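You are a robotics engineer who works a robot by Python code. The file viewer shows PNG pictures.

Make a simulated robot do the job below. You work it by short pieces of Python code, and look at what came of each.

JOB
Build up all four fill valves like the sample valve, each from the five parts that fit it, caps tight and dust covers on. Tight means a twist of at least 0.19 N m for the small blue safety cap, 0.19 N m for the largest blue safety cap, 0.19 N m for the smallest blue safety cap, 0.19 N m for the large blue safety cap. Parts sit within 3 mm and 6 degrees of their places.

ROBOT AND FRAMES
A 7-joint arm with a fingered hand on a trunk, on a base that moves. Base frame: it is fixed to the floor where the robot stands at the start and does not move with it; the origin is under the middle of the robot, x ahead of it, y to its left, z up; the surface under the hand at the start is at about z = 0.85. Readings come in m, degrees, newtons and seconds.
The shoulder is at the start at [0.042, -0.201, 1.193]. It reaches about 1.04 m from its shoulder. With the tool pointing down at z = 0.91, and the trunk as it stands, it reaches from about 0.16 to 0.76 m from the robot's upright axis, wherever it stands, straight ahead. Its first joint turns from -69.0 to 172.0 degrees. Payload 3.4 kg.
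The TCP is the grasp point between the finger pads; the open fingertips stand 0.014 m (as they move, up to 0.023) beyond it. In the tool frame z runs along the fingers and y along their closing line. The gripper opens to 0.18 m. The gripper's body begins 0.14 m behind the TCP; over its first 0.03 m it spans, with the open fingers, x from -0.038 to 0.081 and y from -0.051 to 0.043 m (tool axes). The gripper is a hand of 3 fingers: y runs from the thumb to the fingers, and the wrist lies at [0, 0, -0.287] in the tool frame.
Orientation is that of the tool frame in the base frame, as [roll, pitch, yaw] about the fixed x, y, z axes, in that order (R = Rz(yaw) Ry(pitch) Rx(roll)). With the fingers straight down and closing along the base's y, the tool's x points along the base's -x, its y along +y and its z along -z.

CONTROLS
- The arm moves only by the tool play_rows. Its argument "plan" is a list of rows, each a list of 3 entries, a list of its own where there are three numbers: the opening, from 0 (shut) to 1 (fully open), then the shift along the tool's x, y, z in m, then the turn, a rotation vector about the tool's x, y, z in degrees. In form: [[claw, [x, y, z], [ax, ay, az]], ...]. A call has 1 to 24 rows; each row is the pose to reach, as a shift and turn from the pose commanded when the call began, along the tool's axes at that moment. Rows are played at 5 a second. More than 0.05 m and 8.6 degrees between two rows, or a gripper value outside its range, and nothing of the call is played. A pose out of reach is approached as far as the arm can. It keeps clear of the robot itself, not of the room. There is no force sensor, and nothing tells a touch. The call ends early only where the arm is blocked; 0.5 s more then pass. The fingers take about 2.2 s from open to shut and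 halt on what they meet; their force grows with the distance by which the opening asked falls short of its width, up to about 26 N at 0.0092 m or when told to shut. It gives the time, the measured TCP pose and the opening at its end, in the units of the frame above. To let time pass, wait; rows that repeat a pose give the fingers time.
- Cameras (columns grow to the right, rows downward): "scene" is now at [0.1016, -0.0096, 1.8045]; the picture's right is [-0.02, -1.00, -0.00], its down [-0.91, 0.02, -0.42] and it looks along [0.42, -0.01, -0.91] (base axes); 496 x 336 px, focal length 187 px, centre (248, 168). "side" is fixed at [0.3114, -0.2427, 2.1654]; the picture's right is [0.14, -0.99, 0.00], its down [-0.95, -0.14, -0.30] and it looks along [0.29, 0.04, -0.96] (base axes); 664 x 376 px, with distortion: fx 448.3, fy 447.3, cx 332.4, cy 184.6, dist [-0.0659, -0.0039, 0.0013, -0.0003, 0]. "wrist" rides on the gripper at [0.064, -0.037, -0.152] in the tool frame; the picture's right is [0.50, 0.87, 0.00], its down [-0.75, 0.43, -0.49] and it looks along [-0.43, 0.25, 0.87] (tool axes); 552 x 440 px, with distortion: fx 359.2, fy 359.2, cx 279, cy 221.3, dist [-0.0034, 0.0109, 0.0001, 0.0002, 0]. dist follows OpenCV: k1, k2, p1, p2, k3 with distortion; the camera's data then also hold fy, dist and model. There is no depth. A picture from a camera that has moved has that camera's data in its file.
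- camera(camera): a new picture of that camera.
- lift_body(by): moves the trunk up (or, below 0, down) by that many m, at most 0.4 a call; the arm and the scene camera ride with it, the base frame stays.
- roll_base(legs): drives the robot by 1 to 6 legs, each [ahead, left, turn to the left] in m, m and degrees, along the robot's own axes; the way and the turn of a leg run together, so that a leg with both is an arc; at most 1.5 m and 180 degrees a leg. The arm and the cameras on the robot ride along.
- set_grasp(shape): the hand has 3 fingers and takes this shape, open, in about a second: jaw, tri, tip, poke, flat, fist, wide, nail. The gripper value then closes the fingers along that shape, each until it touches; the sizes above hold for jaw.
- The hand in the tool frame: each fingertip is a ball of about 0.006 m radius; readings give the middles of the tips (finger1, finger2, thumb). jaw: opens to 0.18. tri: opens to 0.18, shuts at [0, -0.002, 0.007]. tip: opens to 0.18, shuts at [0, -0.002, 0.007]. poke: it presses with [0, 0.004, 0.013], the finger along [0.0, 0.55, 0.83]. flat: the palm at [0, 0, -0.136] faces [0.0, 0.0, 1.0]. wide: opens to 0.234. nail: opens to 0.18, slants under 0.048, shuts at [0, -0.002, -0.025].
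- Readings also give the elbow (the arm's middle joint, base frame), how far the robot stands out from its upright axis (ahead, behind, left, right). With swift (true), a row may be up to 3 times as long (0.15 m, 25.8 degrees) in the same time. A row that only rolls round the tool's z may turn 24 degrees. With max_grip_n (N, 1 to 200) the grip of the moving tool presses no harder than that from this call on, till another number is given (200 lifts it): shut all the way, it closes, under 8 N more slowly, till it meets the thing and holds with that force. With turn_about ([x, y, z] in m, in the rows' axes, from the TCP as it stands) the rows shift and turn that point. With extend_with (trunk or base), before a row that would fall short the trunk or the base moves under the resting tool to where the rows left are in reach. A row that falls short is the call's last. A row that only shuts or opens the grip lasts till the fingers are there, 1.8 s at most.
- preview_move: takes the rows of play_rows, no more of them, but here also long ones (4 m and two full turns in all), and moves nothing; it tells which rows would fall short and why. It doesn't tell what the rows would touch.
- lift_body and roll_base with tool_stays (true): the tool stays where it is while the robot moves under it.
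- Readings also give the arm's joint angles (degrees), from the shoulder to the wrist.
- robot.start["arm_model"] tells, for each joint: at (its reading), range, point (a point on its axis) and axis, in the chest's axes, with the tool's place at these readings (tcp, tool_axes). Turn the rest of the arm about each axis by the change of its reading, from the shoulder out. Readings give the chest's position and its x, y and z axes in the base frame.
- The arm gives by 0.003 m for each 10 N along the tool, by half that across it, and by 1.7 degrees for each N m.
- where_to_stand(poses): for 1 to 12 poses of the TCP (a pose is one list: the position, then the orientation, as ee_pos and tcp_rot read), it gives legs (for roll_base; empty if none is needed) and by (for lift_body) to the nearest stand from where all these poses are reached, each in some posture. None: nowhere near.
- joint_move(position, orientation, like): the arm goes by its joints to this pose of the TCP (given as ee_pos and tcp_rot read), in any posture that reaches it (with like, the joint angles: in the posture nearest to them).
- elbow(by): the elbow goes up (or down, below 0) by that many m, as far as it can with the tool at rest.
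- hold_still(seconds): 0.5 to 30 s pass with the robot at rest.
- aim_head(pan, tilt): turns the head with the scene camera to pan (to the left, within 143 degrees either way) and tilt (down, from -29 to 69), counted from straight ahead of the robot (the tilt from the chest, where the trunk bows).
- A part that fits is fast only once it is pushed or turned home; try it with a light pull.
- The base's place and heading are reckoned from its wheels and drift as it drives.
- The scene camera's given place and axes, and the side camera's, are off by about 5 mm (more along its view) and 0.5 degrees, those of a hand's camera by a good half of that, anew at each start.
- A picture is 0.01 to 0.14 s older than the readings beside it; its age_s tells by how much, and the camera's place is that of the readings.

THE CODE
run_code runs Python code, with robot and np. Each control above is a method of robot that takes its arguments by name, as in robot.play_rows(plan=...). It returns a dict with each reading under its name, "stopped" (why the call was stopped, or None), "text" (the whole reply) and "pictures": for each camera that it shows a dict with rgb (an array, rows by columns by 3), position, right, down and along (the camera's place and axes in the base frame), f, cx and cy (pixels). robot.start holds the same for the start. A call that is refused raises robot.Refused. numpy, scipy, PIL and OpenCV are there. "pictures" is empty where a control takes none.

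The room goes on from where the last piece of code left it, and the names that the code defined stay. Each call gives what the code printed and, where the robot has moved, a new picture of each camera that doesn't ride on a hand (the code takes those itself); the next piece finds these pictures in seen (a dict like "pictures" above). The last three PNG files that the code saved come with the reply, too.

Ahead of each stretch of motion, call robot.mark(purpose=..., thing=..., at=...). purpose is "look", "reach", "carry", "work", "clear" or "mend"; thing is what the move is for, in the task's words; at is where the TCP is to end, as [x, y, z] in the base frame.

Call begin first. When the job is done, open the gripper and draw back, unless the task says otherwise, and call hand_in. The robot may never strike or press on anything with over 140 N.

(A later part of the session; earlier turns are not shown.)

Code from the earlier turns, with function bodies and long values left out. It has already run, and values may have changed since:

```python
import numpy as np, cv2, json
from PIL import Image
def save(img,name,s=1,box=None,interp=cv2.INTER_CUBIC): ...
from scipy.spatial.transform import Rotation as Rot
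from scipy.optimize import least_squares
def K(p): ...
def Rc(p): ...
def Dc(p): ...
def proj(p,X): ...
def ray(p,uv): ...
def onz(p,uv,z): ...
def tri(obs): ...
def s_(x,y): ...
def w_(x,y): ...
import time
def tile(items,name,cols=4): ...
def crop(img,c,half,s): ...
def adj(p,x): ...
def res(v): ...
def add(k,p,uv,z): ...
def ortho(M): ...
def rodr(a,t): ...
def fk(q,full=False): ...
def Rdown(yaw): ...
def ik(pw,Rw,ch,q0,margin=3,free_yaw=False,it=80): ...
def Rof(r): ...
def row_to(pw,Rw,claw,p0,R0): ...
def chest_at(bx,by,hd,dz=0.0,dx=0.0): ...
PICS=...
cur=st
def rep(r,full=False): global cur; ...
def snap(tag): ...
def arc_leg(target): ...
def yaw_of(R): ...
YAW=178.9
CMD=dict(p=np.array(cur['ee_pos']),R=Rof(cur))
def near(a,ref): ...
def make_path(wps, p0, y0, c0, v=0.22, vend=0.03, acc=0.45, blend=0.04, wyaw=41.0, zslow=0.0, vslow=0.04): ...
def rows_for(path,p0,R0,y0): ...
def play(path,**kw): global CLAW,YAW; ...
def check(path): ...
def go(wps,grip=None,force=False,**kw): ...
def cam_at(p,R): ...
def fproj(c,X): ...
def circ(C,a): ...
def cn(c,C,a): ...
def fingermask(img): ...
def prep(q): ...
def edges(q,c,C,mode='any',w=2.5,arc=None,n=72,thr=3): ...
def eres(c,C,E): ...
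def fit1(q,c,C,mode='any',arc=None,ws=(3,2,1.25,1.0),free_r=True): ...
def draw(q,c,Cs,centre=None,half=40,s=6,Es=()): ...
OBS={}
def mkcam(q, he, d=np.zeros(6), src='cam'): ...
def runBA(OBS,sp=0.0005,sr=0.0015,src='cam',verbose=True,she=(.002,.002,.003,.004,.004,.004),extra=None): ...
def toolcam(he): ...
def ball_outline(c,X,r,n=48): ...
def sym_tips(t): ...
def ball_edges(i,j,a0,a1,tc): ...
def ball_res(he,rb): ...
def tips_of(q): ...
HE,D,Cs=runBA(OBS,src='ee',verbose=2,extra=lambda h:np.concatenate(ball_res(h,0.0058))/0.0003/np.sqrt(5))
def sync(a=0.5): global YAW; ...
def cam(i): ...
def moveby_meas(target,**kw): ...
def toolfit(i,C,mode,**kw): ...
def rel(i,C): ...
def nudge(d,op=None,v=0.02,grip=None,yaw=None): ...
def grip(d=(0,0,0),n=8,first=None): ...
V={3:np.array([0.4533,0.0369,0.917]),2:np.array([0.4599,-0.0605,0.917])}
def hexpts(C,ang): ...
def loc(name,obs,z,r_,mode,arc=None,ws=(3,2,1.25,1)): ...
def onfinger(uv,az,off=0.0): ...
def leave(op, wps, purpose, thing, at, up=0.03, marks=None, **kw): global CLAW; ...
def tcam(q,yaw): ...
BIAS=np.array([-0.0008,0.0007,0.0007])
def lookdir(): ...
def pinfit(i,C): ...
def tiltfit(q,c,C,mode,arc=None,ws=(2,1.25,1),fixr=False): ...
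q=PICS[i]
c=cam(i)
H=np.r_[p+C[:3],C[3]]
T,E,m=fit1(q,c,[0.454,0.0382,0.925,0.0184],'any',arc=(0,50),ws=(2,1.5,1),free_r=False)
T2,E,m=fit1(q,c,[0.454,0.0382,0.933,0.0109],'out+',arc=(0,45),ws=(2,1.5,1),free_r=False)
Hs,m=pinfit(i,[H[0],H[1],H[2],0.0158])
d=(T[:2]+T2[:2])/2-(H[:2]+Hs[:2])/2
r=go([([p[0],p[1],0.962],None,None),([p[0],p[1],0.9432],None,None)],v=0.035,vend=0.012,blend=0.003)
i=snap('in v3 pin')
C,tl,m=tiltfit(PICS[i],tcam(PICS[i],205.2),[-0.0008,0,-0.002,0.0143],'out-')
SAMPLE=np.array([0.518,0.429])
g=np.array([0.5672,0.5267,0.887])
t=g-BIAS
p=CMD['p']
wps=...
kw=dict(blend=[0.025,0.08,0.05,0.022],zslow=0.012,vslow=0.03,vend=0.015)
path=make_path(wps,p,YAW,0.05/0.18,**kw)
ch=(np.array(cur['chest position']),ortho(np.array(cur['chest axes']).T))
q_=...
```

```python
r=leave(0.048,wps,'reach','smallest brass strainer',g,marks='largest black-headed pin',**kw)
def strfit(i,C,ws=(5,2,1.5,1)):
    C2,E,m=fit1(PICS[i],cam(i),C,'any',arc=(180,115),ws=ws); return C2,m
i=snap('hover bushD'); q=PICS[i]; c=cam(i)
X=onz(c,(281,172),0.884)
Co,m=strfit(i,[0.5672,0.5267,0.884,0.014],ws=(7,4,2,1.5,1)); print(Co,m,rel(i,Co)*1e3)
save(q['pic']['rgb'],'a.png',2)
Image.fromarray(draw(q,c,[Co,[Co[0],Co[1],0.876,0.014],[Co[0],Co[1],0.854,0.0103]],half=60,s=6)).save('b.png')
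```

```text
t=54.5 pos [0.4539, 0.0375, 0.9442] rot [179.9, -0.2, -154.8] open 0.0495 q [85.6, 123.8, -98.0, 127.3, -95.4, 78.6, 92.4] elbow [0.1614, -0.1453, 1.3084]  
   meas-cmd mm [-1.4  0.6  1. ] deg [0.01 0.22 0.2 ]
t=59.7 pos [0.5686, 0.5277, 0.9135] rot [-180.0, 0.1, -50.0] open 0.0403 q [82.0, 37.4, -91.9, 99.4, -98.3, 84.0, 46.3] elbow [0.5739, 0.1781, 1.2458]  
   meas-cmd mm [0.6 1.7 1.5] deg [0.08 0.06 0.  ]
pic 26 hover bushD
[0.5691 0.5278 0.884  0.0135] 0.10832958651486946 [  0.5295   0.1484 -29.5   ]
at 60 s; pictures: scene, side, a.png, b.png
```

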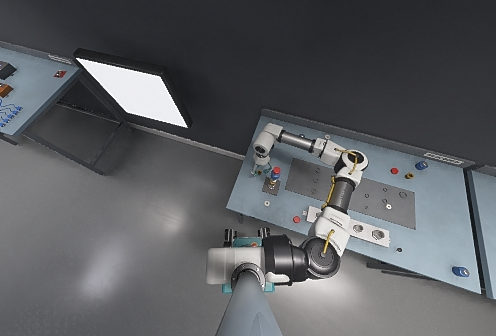

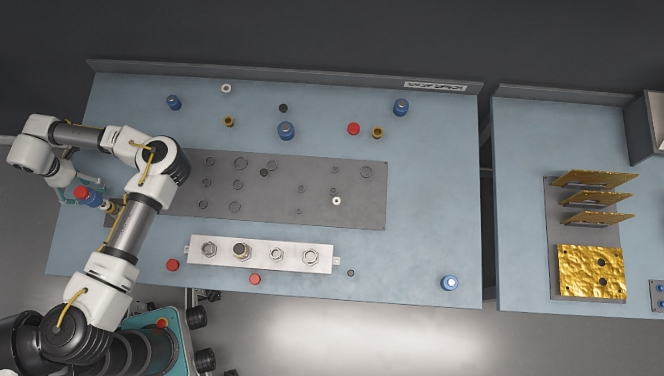

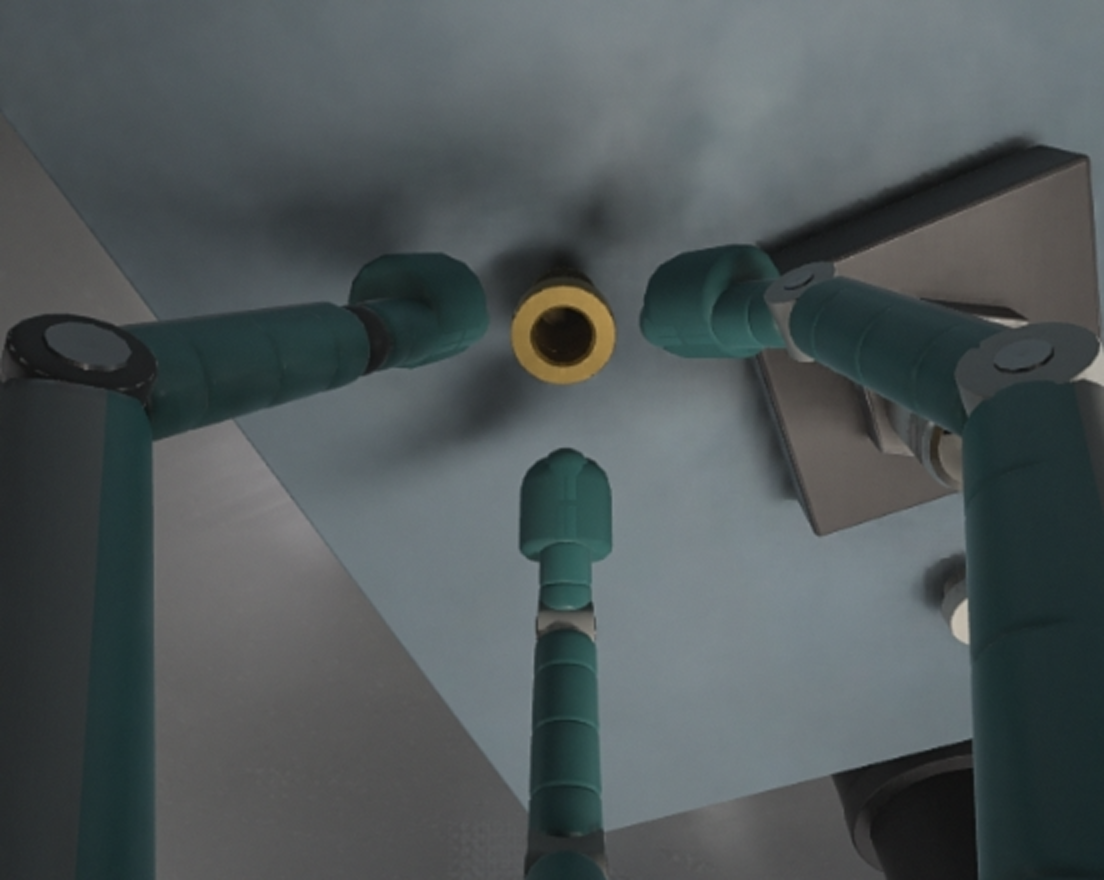

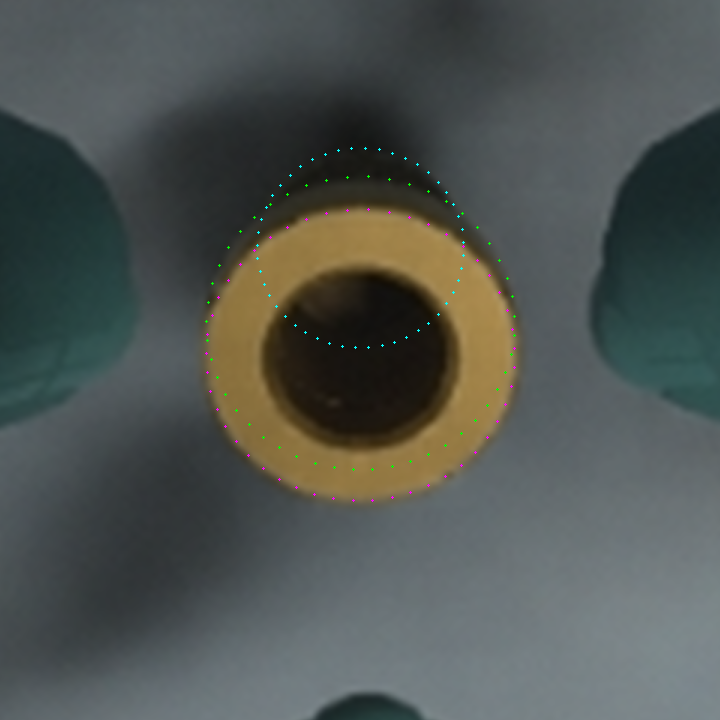

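```python
def descend_grip(Co,i,fitf,dz=0.0027,op=None,n=6,gain=0.7,tol=0.0013,tag=''):
    e=rel(i,Co); zb=(np.array(cur['ee_pos'])[2]-CMD['p'][2])*0.5+0.0003
    p=CMD['p']+[gain*e[0],gain*e[1],0]; z=Co[2]+dz-zb
    r=go([([p[0],p[1],z+0.012],None,op),([p[0],p[1],z],None,None)],v=0.05,vend=0.012,blend=0.004)
    j=snap('at '+tag); C,m=fitf(j,Co); e=rel(j,C); print(C,round(m,2),e*1e3)
    if np.linalg.norm(e[:2])<tol:
        r=grip(n=n); print(r['fingertips'])
        j2=snap('grip '+tag); C,m=fitf(j2,C); print(C,round(m,2),rel(j2,C)*1e3)
        tile([crop(PICS[k]['pic']['rgb'],(281,180),55,5) for k in (j,j2)],'a.png',2); return j2,C,True
    print('NOT CLOSED'); tile([crop(PICS[j]['pic']['rgb'],(281,180),55,5)],'a.png',1); return j,C,False
i,C,ok=descend_grip(Co,i,strfit,op=0.037,tag='bushD')
```

```text
t=60.7 pos [0.5685, 0.5274, 0.8879] rot [179.9, 0.1, -50.0] open 0.0376 q [79.8, 37.0, -92.9, 98.2, -100.3, 82.0, 46.0] elbow [0.5728, 0.1771, 1.2321]  
   meas-cmd mm [0.1 1.3 2.2] deg [0.01 0.14 0.  ]
pic 27 at bushD
[0.5692 0.5277 0.884  0.0136] 0.15 [ 0.689   0.2534 -3.9   ]
t=61.8 pos [0.5685, 0.5274, 0.8877] rot [-180.0, 0.1, -50.0] open 0.0248 q [79.8, 37.0, -92.9, 98.3, -100.3, 82.0, 46.0] elbow [0.5728, 0.1771, 1.2321]  
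   meas-cmd mm [0.1 1.3 2. ] deg [0.08 0.06 0.  ]
[[0.0156, 0.0082, 0.0069], [-0.0155, 0.0088, 0.0073], [0.0, -0.0181, 0.0075]]
pic 28 grip bushD
[0.5689 0.5274 0.884  0.0135] 0.16 [ 0.3531 -0.043  -3.7   ]
at 62 s; pictures: scene, side, a.png
```

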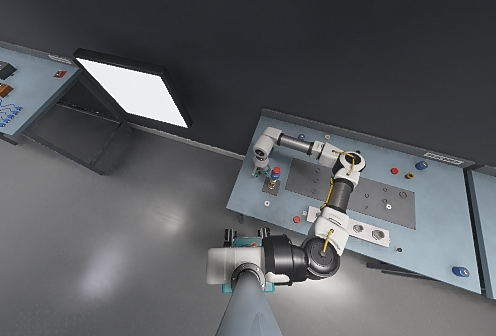

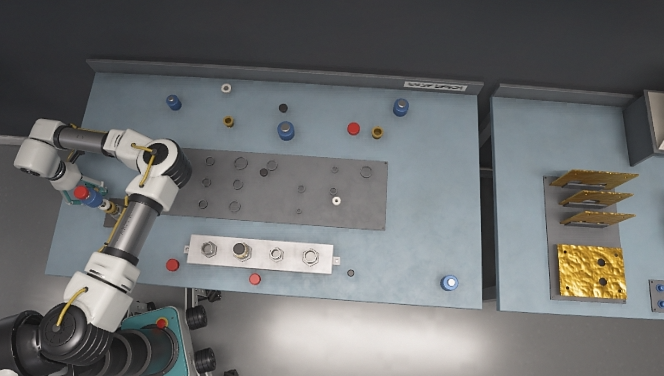

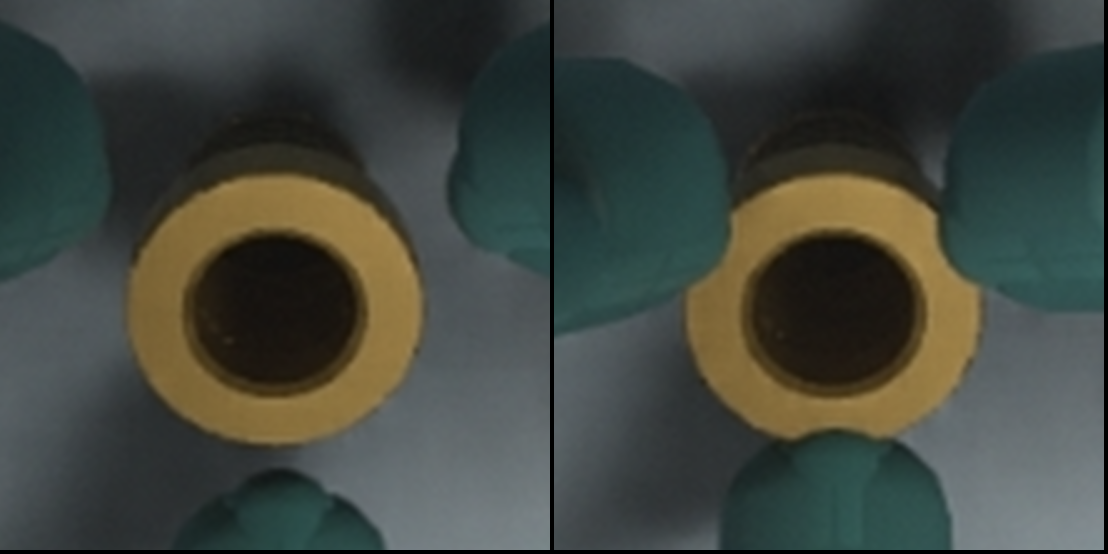

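```python
robot.mark(purpose='carry',thing='smallest brass strainer',at=[0.46,-0.0605,0.9287])
p=CMD['p']; t=V[2]-[0.0004,0,0]-BIAS
r=go([([p[0],p[1],0.935],None,None),([0.665,0.50,0.97],None,None),([0.675,0.33,0.99],None,None),([t[0],t[1],0.992],None,None),([t[0],t[1],0.964],None,None)],blend=[0.025,0.05,0.08,0.024],zslow=0.012,vslow=0.03,vend=0.015); print(r['fingertips'])
GOLD=[-.7,-.1,.7]
def str_hover(i,v,R,rel0,show=True):
    q=PICS[i]; c=cam(i); p=q['p']
    H,_,m=fit1(q,c,[*(p+rel0),R],'any',arc=(180,115),ws=(2.5,1.5,1))
    Ft,E2,m2=fit1(q,c,[H[0],H[1],H[2]-0.03,R-0.0037],GOLD,arc=(0,42),ws=(2.5,1.5,1),free_r=False)
    Bi,E,m3=fit1(q,c,[*V[v],R-0.0026],'out+',arc=(0,60),ws=(2.5,1.5,1),free_r=False)
    Bo,E3,m4=fit1(q,c,[*Bi[:3],R],'out-',arc=(0,55),ws=(1.5,1),free_r=False)
    print('top',H,round(m,2),'foot',Ft,round(m2,2),'\nbore',Bi,round(m3,2),'outer',Bo,round(m4,2))
    Image.fromarray(draw(q,c,[H,Ft,Bi,Bo],centre=(281,158),half=55,s=9)).save('b.png')
    return H,Ft,Bi,Bo
i=snap('hover v2 bush'); H,Ft,Bi,Bo=str_hover(i,2,0.014,np.array([0.0004,0,-0.0037]))
save(PICS[i]['pic']['rgb'],'a.png',2)
```

```text
t=67.6 pos [0.4601, -0.0583, 0.9645] rot [179.7, 0.2, -50.1] open 0.0246 q [87.1, 130.6, -94.6, 115.6, -91.3, 82.5, -31.1] elbow [0.1161, -0.1396, 1.3068]  
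   meas-cmd mm [-0.2  2.9  0.5] deg [-0.04  0.36 -0.1 ]
[[0.0156, 0.0082, 0.0069], [-0.0155, 0.0088, 0.0073], [0.0, -0.0181, 0.0075]]
pic 29 hover v2 bush
top [ 0.4611 -0.0587  0.9608  0.0139] 0.15 foot [ 0.4611 -0.0587  0.9308  0.0103] 9 
bore [ 0.4598 -0.0592  0.917   0.0114] 0.24 outer [ 0.4602 -0.0588  0.917   0.014 ] 0.11
at 68 s; pictures: scene, side, b.png, a.png
```

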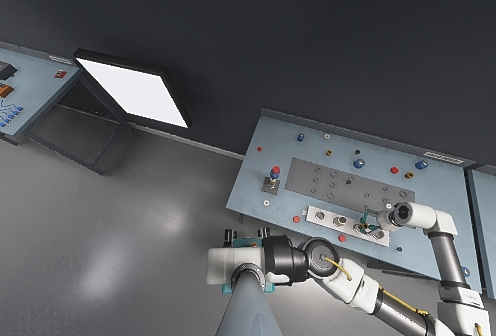

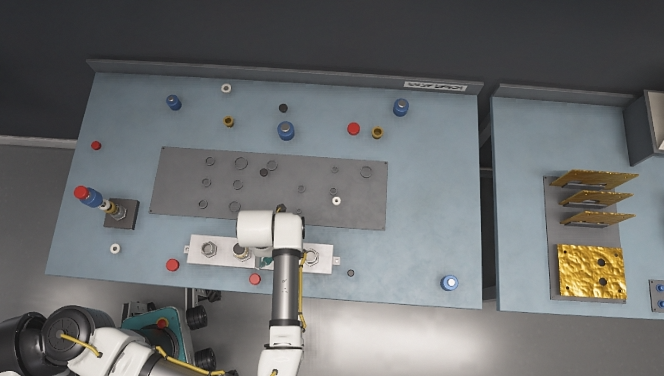

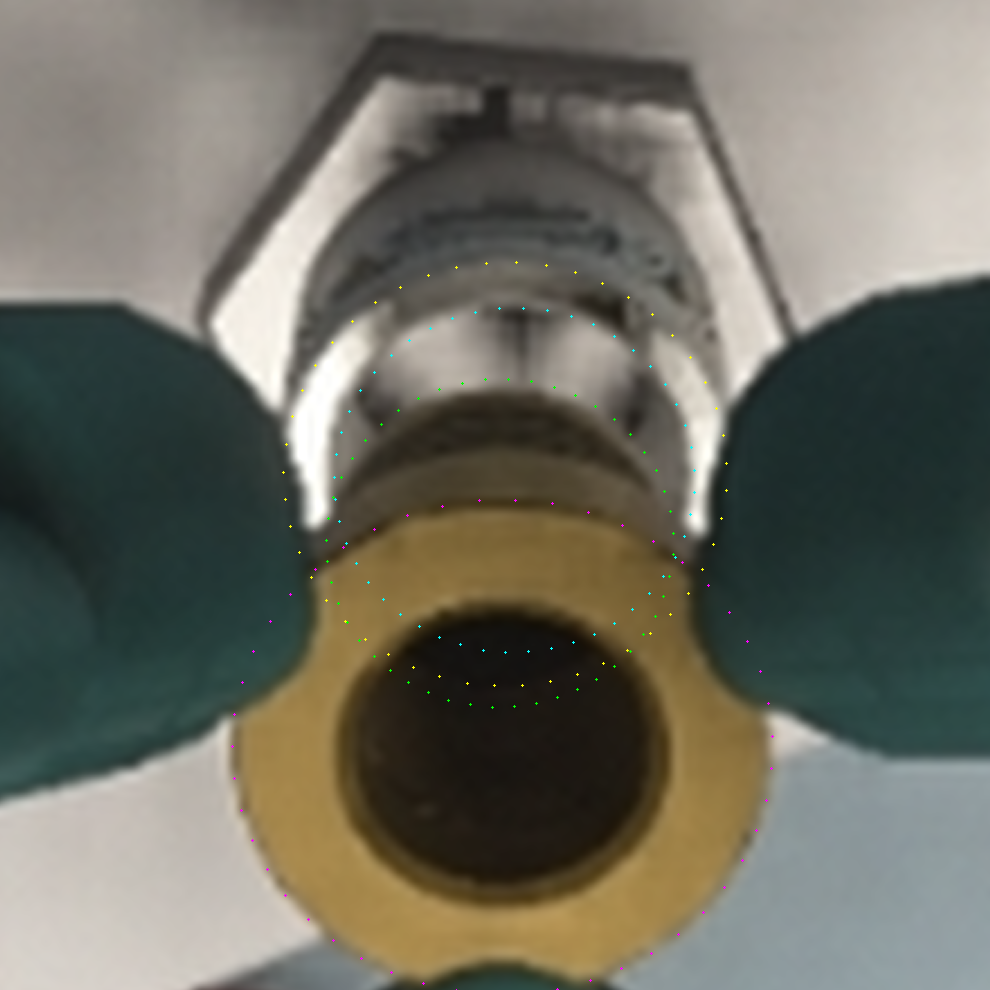

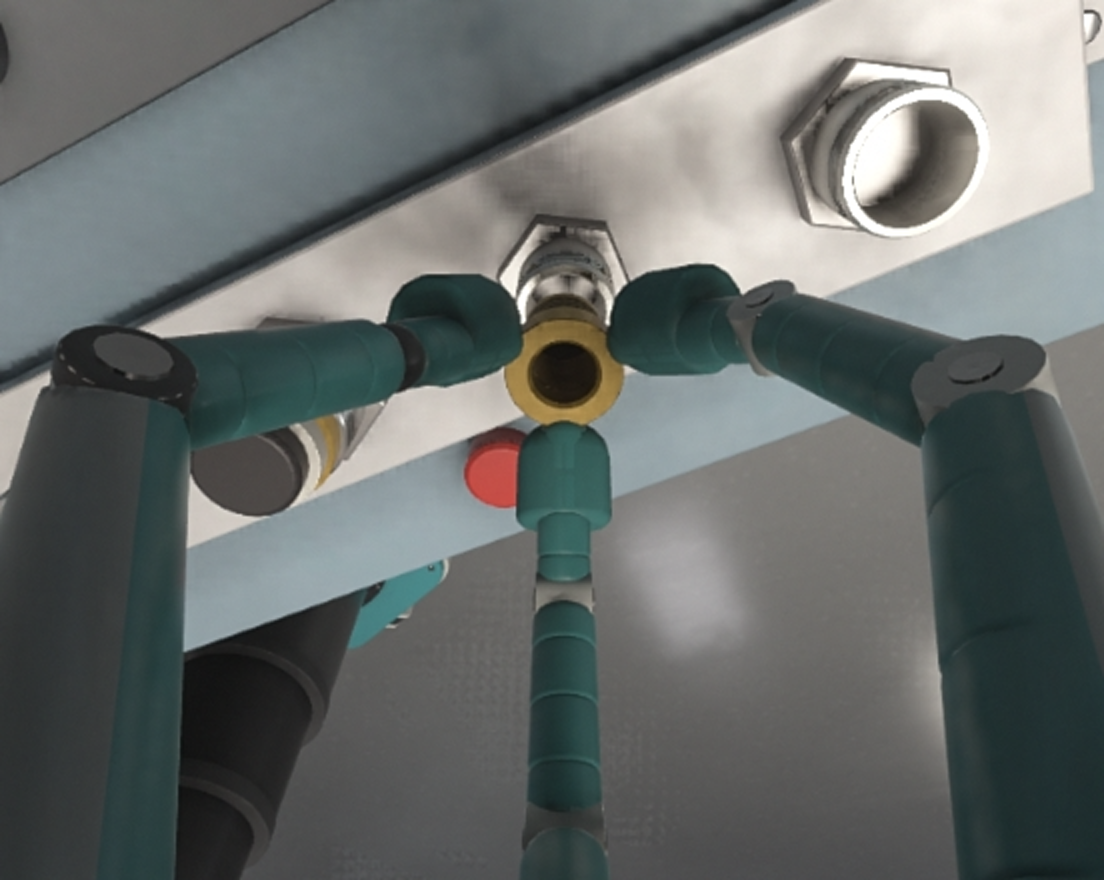

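```python
def held_shift(i,j,box=(255,165,310,205)):
    # shift of the held part in the picture between two pictures (px), by its edges
    x0,y0,x1,y1=box
    def g(k):
        a=cv2.GaussianBlur(cv2.cvtColor(PICS[k]['pic']['rgb'],cv2.COLOR_RGB2GRAY).astype(np.float32),(0,0),0.8)
        m=np.hypot(cv2.Sobel(a,cv2.CV_32F,1,0),cv2.Sobel(a,cv2.CV_32F,0,1)); return cv2.resize(np.sqrt(m),None,fx=4,fy=4,interpolation=cv2.INTER_CUBIC)
    A,B=g(i),g(j); R=cv2.matchTemplate(B[4*(y0-8):4*(y1+8),4*(x0-8):4*(x1+8)],A[4*y0:4*y1,4*x0:4*x1],cv2.TM_CCOEFF_NORMED)
    _,mx,_,l=cv2.minMaxLoc(R); return (np.array(l)-32)/4,round(mx,2)
def insert(i,d,zfinal,depth,tag,box=(258,168,306,206),enter=0.003,tol=1.3):
    # zfinal: measured TCP z with the part seated; depth: how far the foot goes in
    zb=(np.array(cur['ee_pos'])[2]-CMD['p'][2])*0.5+0.0003
    p=CMD['p']+[d[0],d[1],0]; zm=zfinal+depth-zb
    wps=[([p[0],p[1],max(zm+0.003,min(p[2]-0.004,zm+0.007))],None,None),([p[0],p[1],zm-enter],None,None)]
    r=go(wps,v=0.03,vend=0.015,blend=0.002)
    j=snap('mouth '+tag); s,cf=held_shift(i,j,box); print('shift in hand',s,cf)
    if np.linalg.norm(s)>tol or cf<0.6:
        tile([crop(PICS[k]['pic']['rgb'],(281,165),55,6) for k in (i,j)],'a.png',2); print('HELD UP'); return False
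    r=go([([p[0],p[1],zfinal-zb],None,None)],v=0.035,vend=0.012)
    j2=snap('in '+tag); s,cf=held_shift(i,j2,box); print('shift in hand',s,cf)
    tile([crop(PICS[k]['pic']['rgb'],(281,165),50,4.5) for k in (i,j,j2)],'a.png',3); return True
ok=insert(i,(-0.0003,-0.0002),0.925+0.0037,0.022,'v2 bush')
```

```text
t=68.6 pos [0.4606, -0.06, 0.9491] rot [179.8, 0.3, -50.1] open 0.0246 q [87.9, 130.3, -97.2, 115.2, -92.6, 80.8, -31.2] elbow [0.12, -0.1426, 1.299]  
   meas-cmd mm [0.6 1.4 2. ] deg [ 0.1   0.35 -0.1 ]
pic 30 mouth v2 bush
shift in hand [0. 0.] 0.98
t=69.6 pos [0.4616, -0.0597, 0.9297] rot [179.7, 0.3, -50.1] open 0.0247 q [87.8, 129.7, -100.3, 114.7, -93.8, 78.0, -30.9] elbow [0.1197, -0.1413, 1.2985]  
   meas-cmd mm [1.6 1.7 1.5] deg [ 0.04  0.42 -0.1 ]
pic 31 in v2 bush
shift in hand [0.  0.5] 0.93
at 70 s; pictures: scene, side, a.png
```

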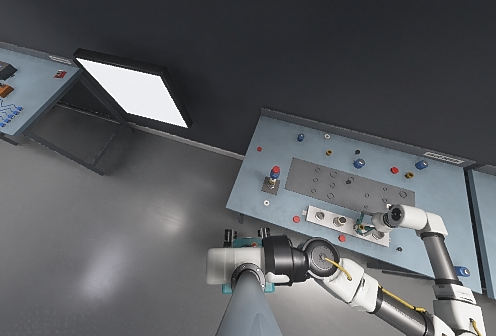

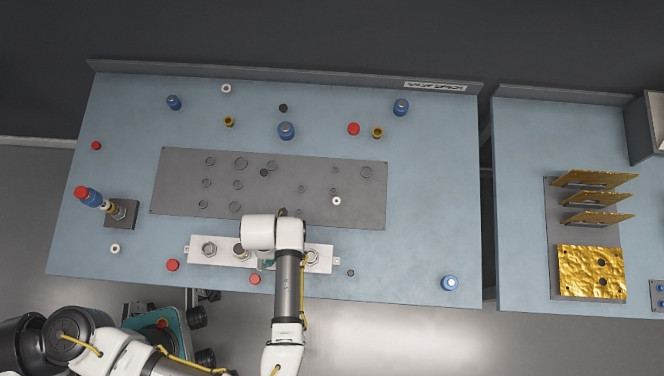

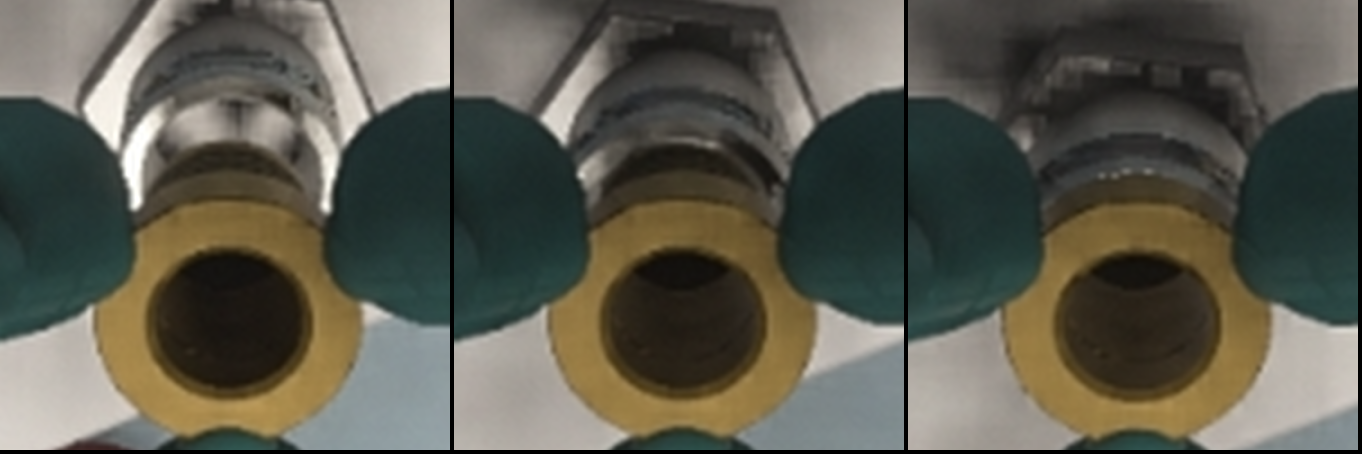

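```python
n10=onz(cam(2),w_(441,517),0.8624); Cn,_,m=fit1(PICS[2],cam(2),[*n10,0.0105],'ridge',ws=(2,1.5,1)); print('mat ring',Cn)
g=np.array([0.6488,-0.2077,0.873]); az=np.degrees(np.arctan2(Cn[1]-g[1],Cn[0]-g[0])); print(az,np.linalg.norm(Cn[:2]-g[:2]))
BIAS=np.array([-0.0003,0.0011,0.0009]); t=g-BIAS; p=CMD['p']
r=leave(0.042,[([p[0],p[1],0.965],None,None),([t[0],t[1],0.95],330+az,0.038),([t[0],t[1],0.898],None,None)],'reach','smallest white seat',g,marks='smallest brass strainer',blend=[0.02,0.035],zslow=0.012,vslow=0.03,vend=0.015)
def seatfit(i,C,ws=(5,2,1.5,1)):
    C2,E,m=fit1(PICS[i],cam(i),C,'out-',ws=ws); return C2,m
i=snap('hover ringB'); q=PICS[i]; c=cam(i)
Co,m=seatfit(i,[0.6488,-0.2077,0.8705,0.0125],ws=(7,4,2,1.5,1)); print(Co,m,rel(i,Co)*1e3)
Ci,_,m=fit1(q,c,[*Co[:3],0.0045],'out+'); print(Ci)
Image.fromarray(draw(q,c,[Co,Ci,[Co[0],Co[1],Co[2]-0.008,Co[3]],Cn],half=100,s=5)).save('b.png')
```

```text
mat ring [ 0.6794 -0.1933  0.8624  0.0106]
25.212103694258673 0.03385622052600168
t=70.9 pos [0.4593, -0.0602, 0.9276] rot [179.7, 0.3, -50.1] open 0.0417 q [87.8, 129.7, -100.4, 114.7, -93.9, 77.8, -30.9] elbow [0.1197, -0.1413, 1.2985]  
   meas-cmd mm [-0.7  1.2 -0.6] deg [ 0.04  0.42 -0.1 ]
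t=74.2 pos [0.6497, -0.2084, 0.8992] rot [179.9, 0.0, -5.0] open 0.039 q [84.9, 101.6, -103.5, 62.3, -80.0, 73.2, -102.2] elbow [0.3073, -0.1325, 1.2856]  
   meas-cmd mm [0.6 0.4 1.2] deg [-0.1   0.01 -0.21]
pic 32 hover ringB
[ 0.6454 -0.2088  0.8705  0.0128] 0.12076874621993959 [ -4.2727  -0.3694 -28.7   ]
[ 0.6458 -0.2087  0.8705  0.0044]
at 74 s; pictures: scene, side, b.png
```

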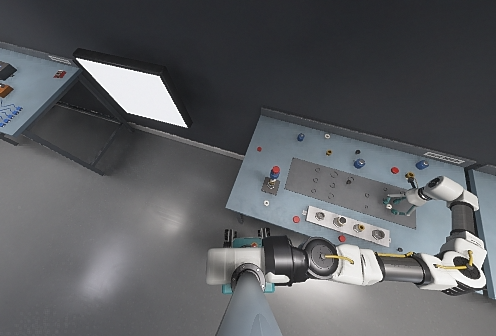

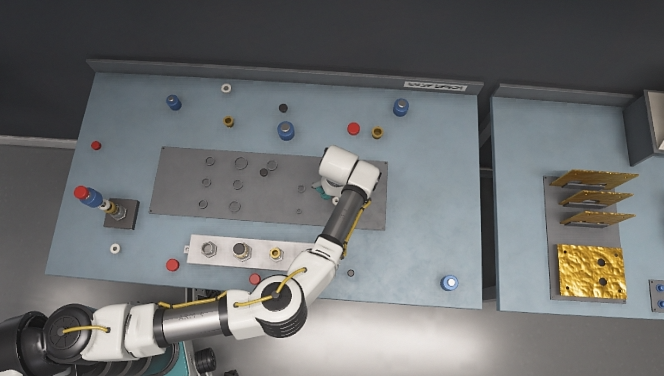

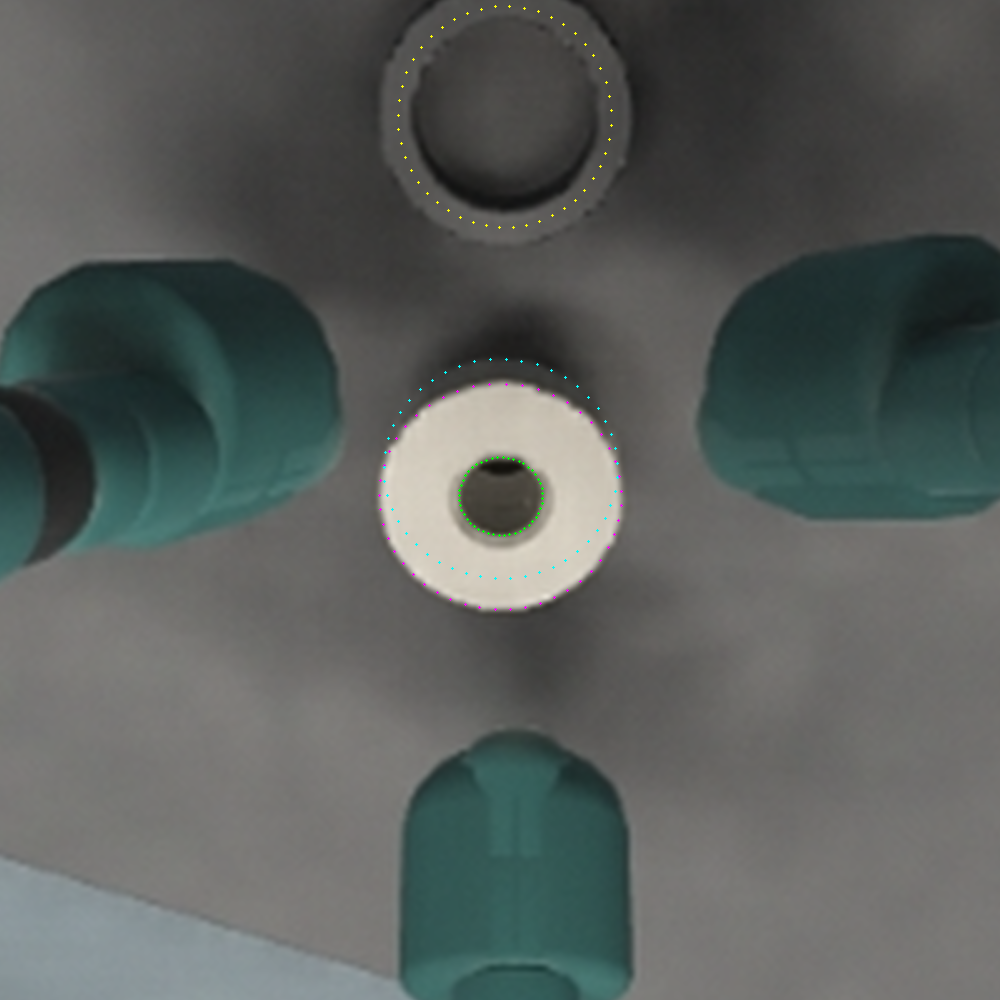

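```python
def addobs(k,i,C,mode,arc=None,ws=(4,2,1.25,1)):
    C2,E,m=fit1(PICS[i],cam(i),C,mode,arc=arc,ws=ws)
    print(k,i,C2,len(E[0]),round(m,2))
    if m<0.35 and len(E[0])>15: OBS[k,i]=(C2,E)
for i in (2,32): addobs('n10',i,Cn,'ridge',ws=(2,1.5,1))
for k in('n1','n3','n5','n4','n6'): addobs(k,11,Cs[k],'ridge',ws=(1.5,1))
addobs('ringB',2,[0.6488,-0.2077,0.8712,0.0126],'out-'); addobs('ringB',32,Co,'out-')
for i in (2,14,15): addobs('ringA',i,[0.4005,-0.1535,0.8682,0.0184],'out-')
for i in (6,7,9): addobs('bushC_o',i,[0.557,0.3358,0.8862,0.02],[-.7,-.5,.3])
for i in (5,6): addobs('bushD_o',i,[0.5672,0.5267,0.8832,0.0138],'any',arc=(180,110))
for i in (26,27): addobs('bushD_o',i,[0.569,0.5277,0.884,0.0136],'any',arc=(180,110))
for i in (2,3,11,21,22): addobs('pinB',i,[0.541,-0.0835,0.88,0.0158],'any',arc=(180,100))
addobs('pinB',14,[0.5387,-0.0857,0.88,0.0156],'any',arc=(180,100))
for i in (3,14,29): addobs('b1_o',i,[0.4655,-0.159,0.917,0.018],'any',arc=(180,90))
for i in (4,11): addobs('b4_o',i,[0.4472,0.1342,0.917,0.0166],'any',arc=(180,100))
t0=time.time()
HE2,D2,Cs2=runBA(OBS,src='ee',sp=0.0007,sr=0.0015,verbose=2,extra=lambda h:np.concatenate(ball_res(h,0.0058))/0.0003/np.sqrt(5)); print(time.time()-t0,HE*1e3)
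```

```text
n10 2 [ 0.6794 -0.1933  0.8624  0.0106] 72 0.09
n10 32 [ 0.6797 -0.1932  0.8624  0.0099] 70 0.12
n1 11 [0.5901 0.0951 0.8628 0.0162] 72 0.22
n3 11 [0.6606 0.1001 0.8625 0.0141] 72 0.24
n5 11 [0.7308 0.1048 0.8624 0.0193] 72 0.18
n4 11 [0.6545 0.1983 0.8622 0.0126] 72 0.15
n6 11 [0.7248 0.2031 0.8621 0.0133] 72 0.19
ringB 2 [ 0.6488 -0.2077  0.8712  0.0126] 72 0.14
ringB 32 [ 0.6454 -0.2088  0.8705  0.0128] 72 0.12
ringA 2 [ 0.4007 -0.1535  0.8682  0.0184] 72 0.14
ringA 14 [ 0.3996 -0.1544  0.8682  0.0184] 67 0.2
ringA 15 [ 0.4009 -0.1528  0.8682  0.0183] 70 0.21
bushC_o 6 [0.5568 0.3358 0.8862 0.02  ] 72 0.18
bushC_o 7 [0.5576 0.3351 0.8862 0.0199] 72 0.23
bushC_o 9 [0.5575 0.3363 0.8862 0.02  ] 70 0.17
bushD_o 5 [0.5673 0.5261 0.8832 0.014 ] 44 0.18
bushD_o 6 [0.567  0.5268 0.8832 0.014 ] 44 0.16
bushD_o 26 [0.5691 0.5278 0.884  0.0135] 44 0.11
bushD_o 27 [0.5692 0.5276 0.884  0.0136] 44 0.15
pinB 2 [ 0.5406 -0.0844  0.88    0.0159] 40 0.15
pinB 3 [ 0.5405 -0.0836  0.88    0.0159] 38 0.14
pinB 11 [ 0.5411 -0.083   0.88    0.0157] 39 0.16
pinB 21 [ 0.5415 -0.0834  0.88    0.0158] 38 0.13
pinB 22 [ 0.5417 -0.0838  0.88    0.0157] 40 0.17
pinB 14 [ 0.5387 -0.0857  0.88    0.0156] 40 0.21
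b1_o 3 [ 0.4664 -0.1578  0.917   0.0186] 26 0.14
b1_o 14 [ 0.4648 -0.1597  0.917   0.0181] 36 0.2
b1_o 29 [ 0.4666 -0.1568  0.917   0.0178] 36 0.21
b4_o 4 [0.4473 0.1343 0.917  0.0168] 39 0.09
b4_o 11 [0.4471 0.134  0.917  0.0166] 40 0.16
cost 224.2 he mm [-3.83  1.77  4.25] deg [ 0.17 -0.15 -0.06] [] sd [0.25 0.23 0.23] [0.07 0.07 0.06]
  pic 2 [ 0.22  0.28 -0.36] [ 0.07  0.04 -0.08]
  pic 3 [-0.13 -0.02  0.15] [ 0.04 -0.09 -0.07]
  pic 4 [-0.09  0.11  0.09] [0.02 0.06 0.01]
  pic 5 [ 0.73 -0.12  0.49] [-0.07 -0.1   0.08]
  pic 6 [ 0.33 -0.07 -0.87] [-0.03 -0.   -0.05]
  pic 7 [-0.68  0.49 -0.05] [-0.    0.01 -0.  ]
  pic 9 [-0.37 -0.46 -0.86] [-0.01  0.01 -0.  ]
  pic 11 [-0.28  0.32  0.01] [-0.    0.02  0.03]
  pic 14 [0.79 0.91 0.29] [-0.01  0.01  0.03]
  pic 15 [-0.52 -0.62  0.07] [ 0.   -0.01 -0.  ]
  pic 21 [-0.22 -0.35 -0.35] [-0.  0.  0.]
  pic 22 [-0.5  -0.12 -0.21] [-0.  0.  0.]
  pic 26 [-0.08  0.    0.43] [0. 0. 0.]
  pic 27 [0.04 0.14 0.16] [-0.  0. -0.]
  pic 29 [ 0.96 -0.51  0.54] [-0.02 -0.02  0.02]
  pic 32 [-0.21  0.02  0.49] [ 0. -0. -0.]
   b1_o [ 0.4671 -0.158   0.9155  0.0182]
   b2_o [ 0.46   -0.0603  0.9168  0.014 ]
   b3_o [0.4536 0.0374 0.9168 0.02  ]
   b4_o [0.4471 0.1355 0.9153 0.0168]
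   bushC_i [0.5566 0.3348 0.887  0.0139]
   bushC_o [0.5567 0.3352 0.887  0.0198]
   bushD_o [0.568  0.5282 0.8813 0.0139]
   n1 [0.5897 0.0953 0.8629 0.0162]
   n10 [ 0.6794 -0.1933  0.8622  0.01  ]
   n3 [0.6601 0.1003 0.8624 0.0141]
   n4 [0.6536 0.1983 0.8625 0.0127]
   n5 [0.7301 0.1049 0.8623 0.0193]
   n6 [0.724  0.203  0.8623 0.0133]
   n7 [0.7363 0.007  0.8623 0.0153]
   n8 [ 0.6028 -0.0999  0.8623  0.0065]
   n9 [ 0.6728 -0.0953  0.8622  0.01  ]
   pinB [ 0.5416 -0.0833  0.878   0.0159]
   ringA [ 0.4007 -0.1529  0.867   0.0185]
   ringB [ 0.6465 -0.2082  0.8744  0.0126]
   ringD_o [0.4113 0.4212 0.8692 0.0145]
51.70484447479248 [-3.7816  1.7928  4.3324  3.3327 -3.3106 -1.8852]
at 74 s; pictures: none, as the robot has not moved
```

```python
HE=HE2; DP=dict(D2); DP.pop(32)
ZT,ZM=0.8532,0.8572
i=32; Co,m=seatfit(i,[0.6467,-0.2083,0.8736,0.0126]); print(Co,rel(i,Co)*1e3)
i,C,ok=descend_grip(Co,i,seatfit,op=0.035,gain=0.9,tag='ringB')
```

```text
[ 0.6466 -0.2082  0.8736  0.0126] [ -3.077    0.1735 -25.6   ]
t=75.3 pos [0.6461, -0.2074, 0.8746] rot [179.9, 0.1, -5.0] open 0.0355 q [83.6, 100.9, -106.8, 61.9, -77.4, 69.5, -102.7] elbow [0.3124, -0.1321, 1.2849]  
   meas-cmd mm [-0.2  1.2 -0.8] deg [-0.09  0.11 -0.21]
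pic 33 at ringB
[ 0.6468 -0.2073  0.8736  0.0124] 0.18 [ 0.7338  0.1082 -1.    ]
t=76.6 pos [0.6458, -0.2071, 0.8746] rot [179.9, 0.0, -5.0] open 0.0213 q [83.6, 100.9, -106.8, 62.1, -77.4, 69.4, -102.6] elbow [0.3124, -0.1321, 1.2849]  
   meas-cmd mm [-0.5  1.5 -0.8] deg [-0.1   0.01 -0.21]
[[0.0154, 0.0098, 0.0081], [-0.0132, 0.0077, 0.0069], [-0.0003, -0.0136, 0.0072]]
pic 34 grip ringB
[ 0.6458 -0.2091  0.8736  0.0124] 0.14 [ 0.035  -1.9832 -1.    ]
at 77 s; pictures: scene, side, a.png
```

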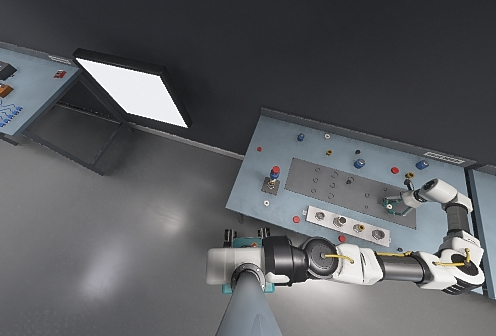

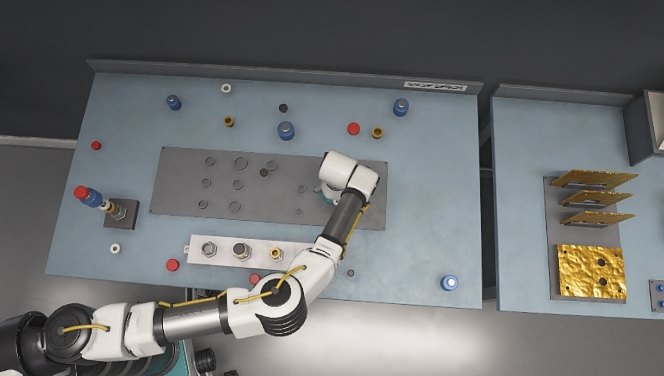

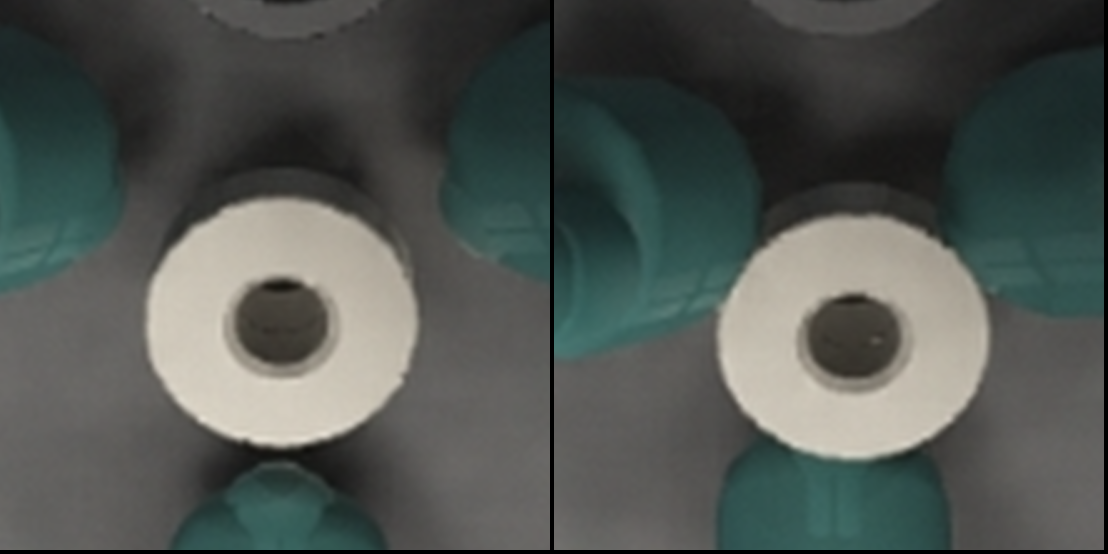

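```python
robot.mark(purpose='carry',thing='smallest white seat',at=[0.46,-0.0585,0.938])
p=CMD['p']; t=V[2]-[0.0,-0.002,0]-BIAS
r=go([([p[0],p[1],0.968],None,None),([t[0],t[1],0.972],340,None),([t[0],t[1],0.951],None,None)],blend=[0.05,0.018],zslow=0.01,vslow=0.03,vend=0.015); print(r['fingertips'])
def seat_inhand(j,yaw,R,rel0,H=0.016):
    qq=PICS[j]; cc=tcam(qq,yaw); rb=R-0.008
    a_,tl,m=tiltfit(qq,cc,[*rel0,R],'any',ws=(4,2,1.25,1))
    b_,_,m2=fit1(qq,cc,[*a_[:3],rb+0.0006],'out+',arc=(0,60),ws=(1.5,1),free_r=False)
    f_,_,m3=fit1(qq,cc,[a_[0],a_[1],a_[2]-H,rb],'any',arc=(180,35),ws=(2,1.5,1),free_r=False)
    print(j,'top',a_*1e3,'tilt',tl.round(1),'bore top',b_[:2]*1e3,'bore foot',f_[:2]*1e3); return a_,tl,b_,f_,draw(qq,cc,[a_,b_,f_],half=36,s=6)
i=snap('hover v2 ring'); q=PICS[i]; c=cam(i); p=q['p']
o1=seat_inhand(33,340,0.0125,(0.0007,0,-0.001)); o2=seat_inhand(34,340,0.0125,(-0.0005,-0.0019,-0.001)); o3=seat_inhand(i,340,0.0125,(-0.0005,-0.0019,-0.001))
tile([o1[4],o2[4],o3[4]],'a.png',3)
H=np.r_[p+o3[0][:3],0.0125]
T,E,m=fit1(q,c,[V[2][0],V[2][1],0.925,0.0093],'out+',arc=(0,35),ws=(3,1.5,1),free_r=False); print('strainer in',T,m)
T2,E2,m=fit1(q,c,[T[0],T[1],0.925,0.0136],'out-',arc=(0,55),ws=(1.5,1),free_r=False); print('strainer out',T2,m,'seat',H)
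Image.fromarray(draw(q,c,[H,T,T2],centre=(281,160),half=55,s=9)).save('b.png')
```

```text
t=80.0 pos [0.4604, -0.0595, 0.9533] rot [179.9, 0.4, -20.2] open 0.0213 q [88.3, 130.5, -96.7, 115.5, -92.5, 81.7, -61.0] elbow [0.1183, -0.1438, 1.3]  
   meas-cmd mm [0.2 0.1 2.3] deg [ 0.04  0.41 -0.2 ]
[[0.0154, 0.0098, 0.0081], [-0.0144, 0.0088, 0.007], [-0.0003, -0.0136, 0.0072]]
pic 35 hover v2 ring
33 top [ 0.7397 -0.0739 -1.     12.3589] tilt [-0.7  0.1] bore top [ 0.2969 -0.0986] bore foot [ 1.7414 -0.6579]
34 top [-0.463  -1.9271 -1.     12.4259] tilt [ 0.5 -1. ] bore top [-0.883  -2.0292] bore foot [-0.463  -1.9271]
35 top [-0.5854 -2.2727 -1.     12.4584] tilt [-0.1 -1.8] bore top [-0.5855 -1.9063] bore foot [ 0.5435 -1.6871]
strainer in [ 0.4592 -0.0605  0.925   0.0093] 0.1408371227982193
strainer out [ 0.4592 -0.0605  0.925   0.0136] 9 seat [ 0.4598 -0.0618  0.9523  0.0125]
at 80 s; pictures: scene, side, a.png, b.png
```

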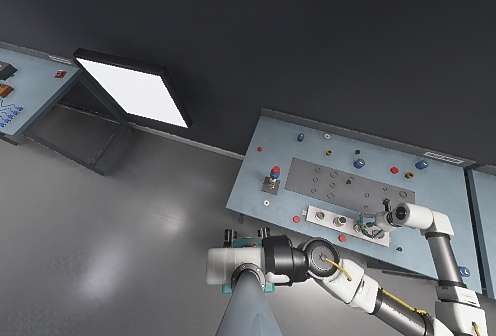

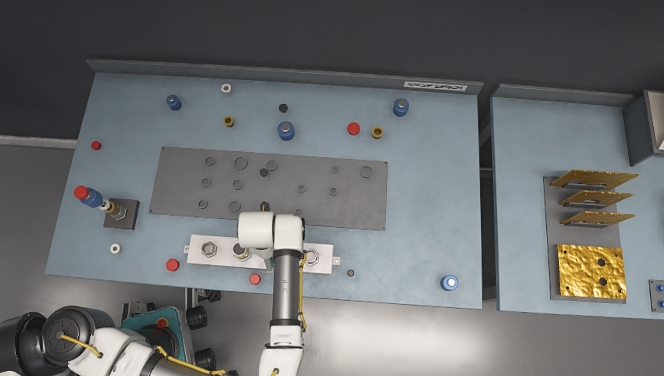

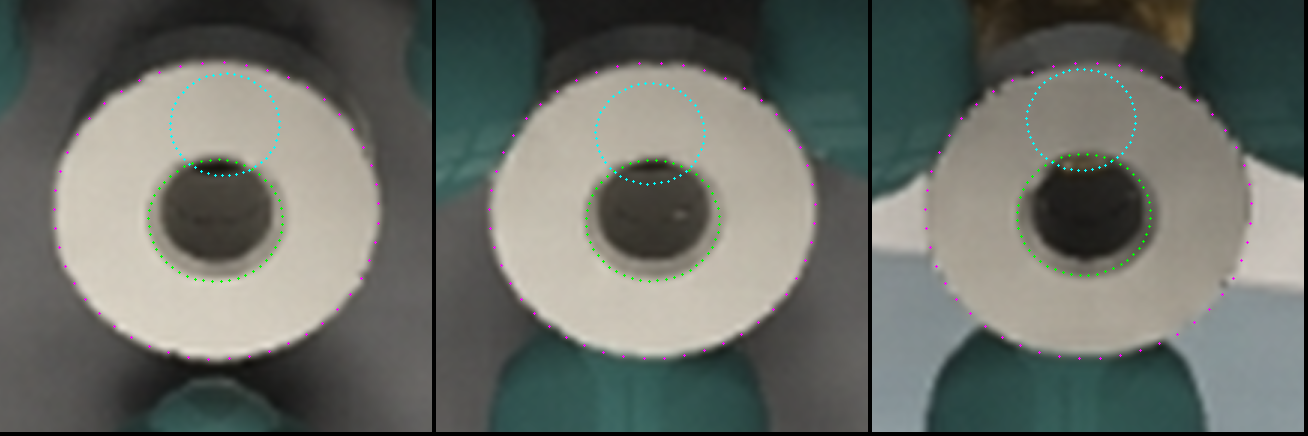

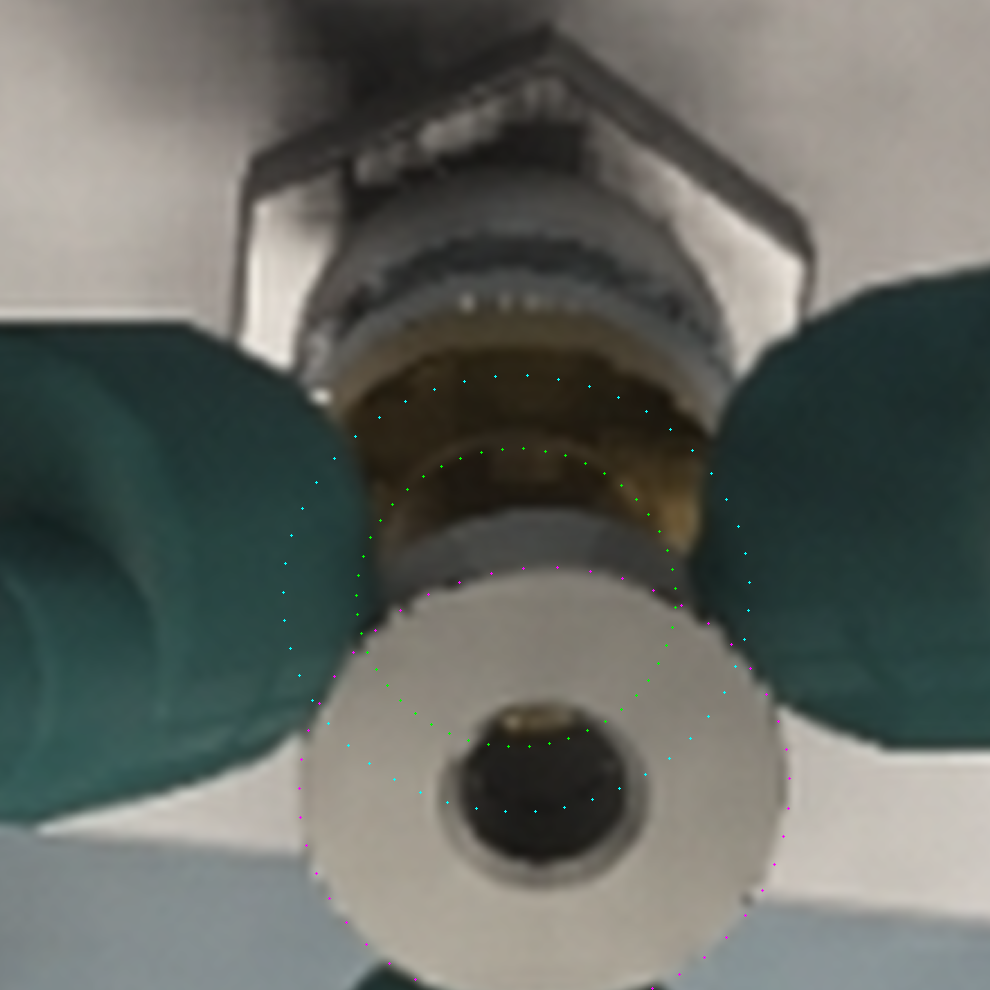

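```python
T,E,m=fit1(q,c,[0.4605,-0.0603,0.925,0.0080],'out+',arc=(0,45),ws=(1.5,1),free_r=False); print('strainer in',T,m)
T2,E2,m=fit1(q,c,[0.4605,-0.0603,0.925,0.0138],'out+',arc=(0,45),ws=(1.5,1),free_r=False); print('strainer out',T2,m)
def insert1(i,d,zfinal,depth,tag,box=(262,172,310,212)):
    zb=(np.array(cur['ee_pos'])[2]-CMD['p'][2])*0.5+0.0003
    p=CMD['p']+[d[0],d[1],0]; zm=zfinal+depth-zb
    r=go([([p[0],p[1],max(zm+0.002,min(p[2]-0.004,zm+0.006))],None,None),([p[0],p[1],zfinal-zb],None,None)],v=0.03,vend=0.012,blend=0.002)
    j=snap('in '+tag); s,cf=held_shift(i,j,box); print('shift in hand',s,cf,r['fingertips'])
    tile([crop(PICS[k]['pic']['rgb'],(281,168),55,6) for k in (i,j)],'a.png',2); return j
j=insert1(i,(0.0002,0.0011),0.9365,0.0055,'v2 ring')
```

```text
strainer in [ 0.4607 -0.0603  0.925   0.008 ] 0.1790756933575714
strainer out [ 0.4609 -0.0601  0.925   0.0138] 0.17381437210517
t=81.1 pos [0.46, -0.0578, 0.9373] rot [179.9, 0.4, -20.1] open 0.0215 q [89.6, 129.9, -99.9, 115.1, -94.2, 80.1, -60.6] elbow [0.1183, -0.141, 1.2941]  
   meas-cmd mm [-0.4  0.7  2.3] deg [ 0.04  0.41 -0.1 ]
pic 36 in v2 ring
shift in hand [ 0.5  -0.25] 0.96 [[0.0154, 0.0098, 0.0081], [-0.0144, 0.0088, 0.007], [-0.0003, -0.0136, 0.0072]]
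at 81 s; pictures: scene, side, a.png
```

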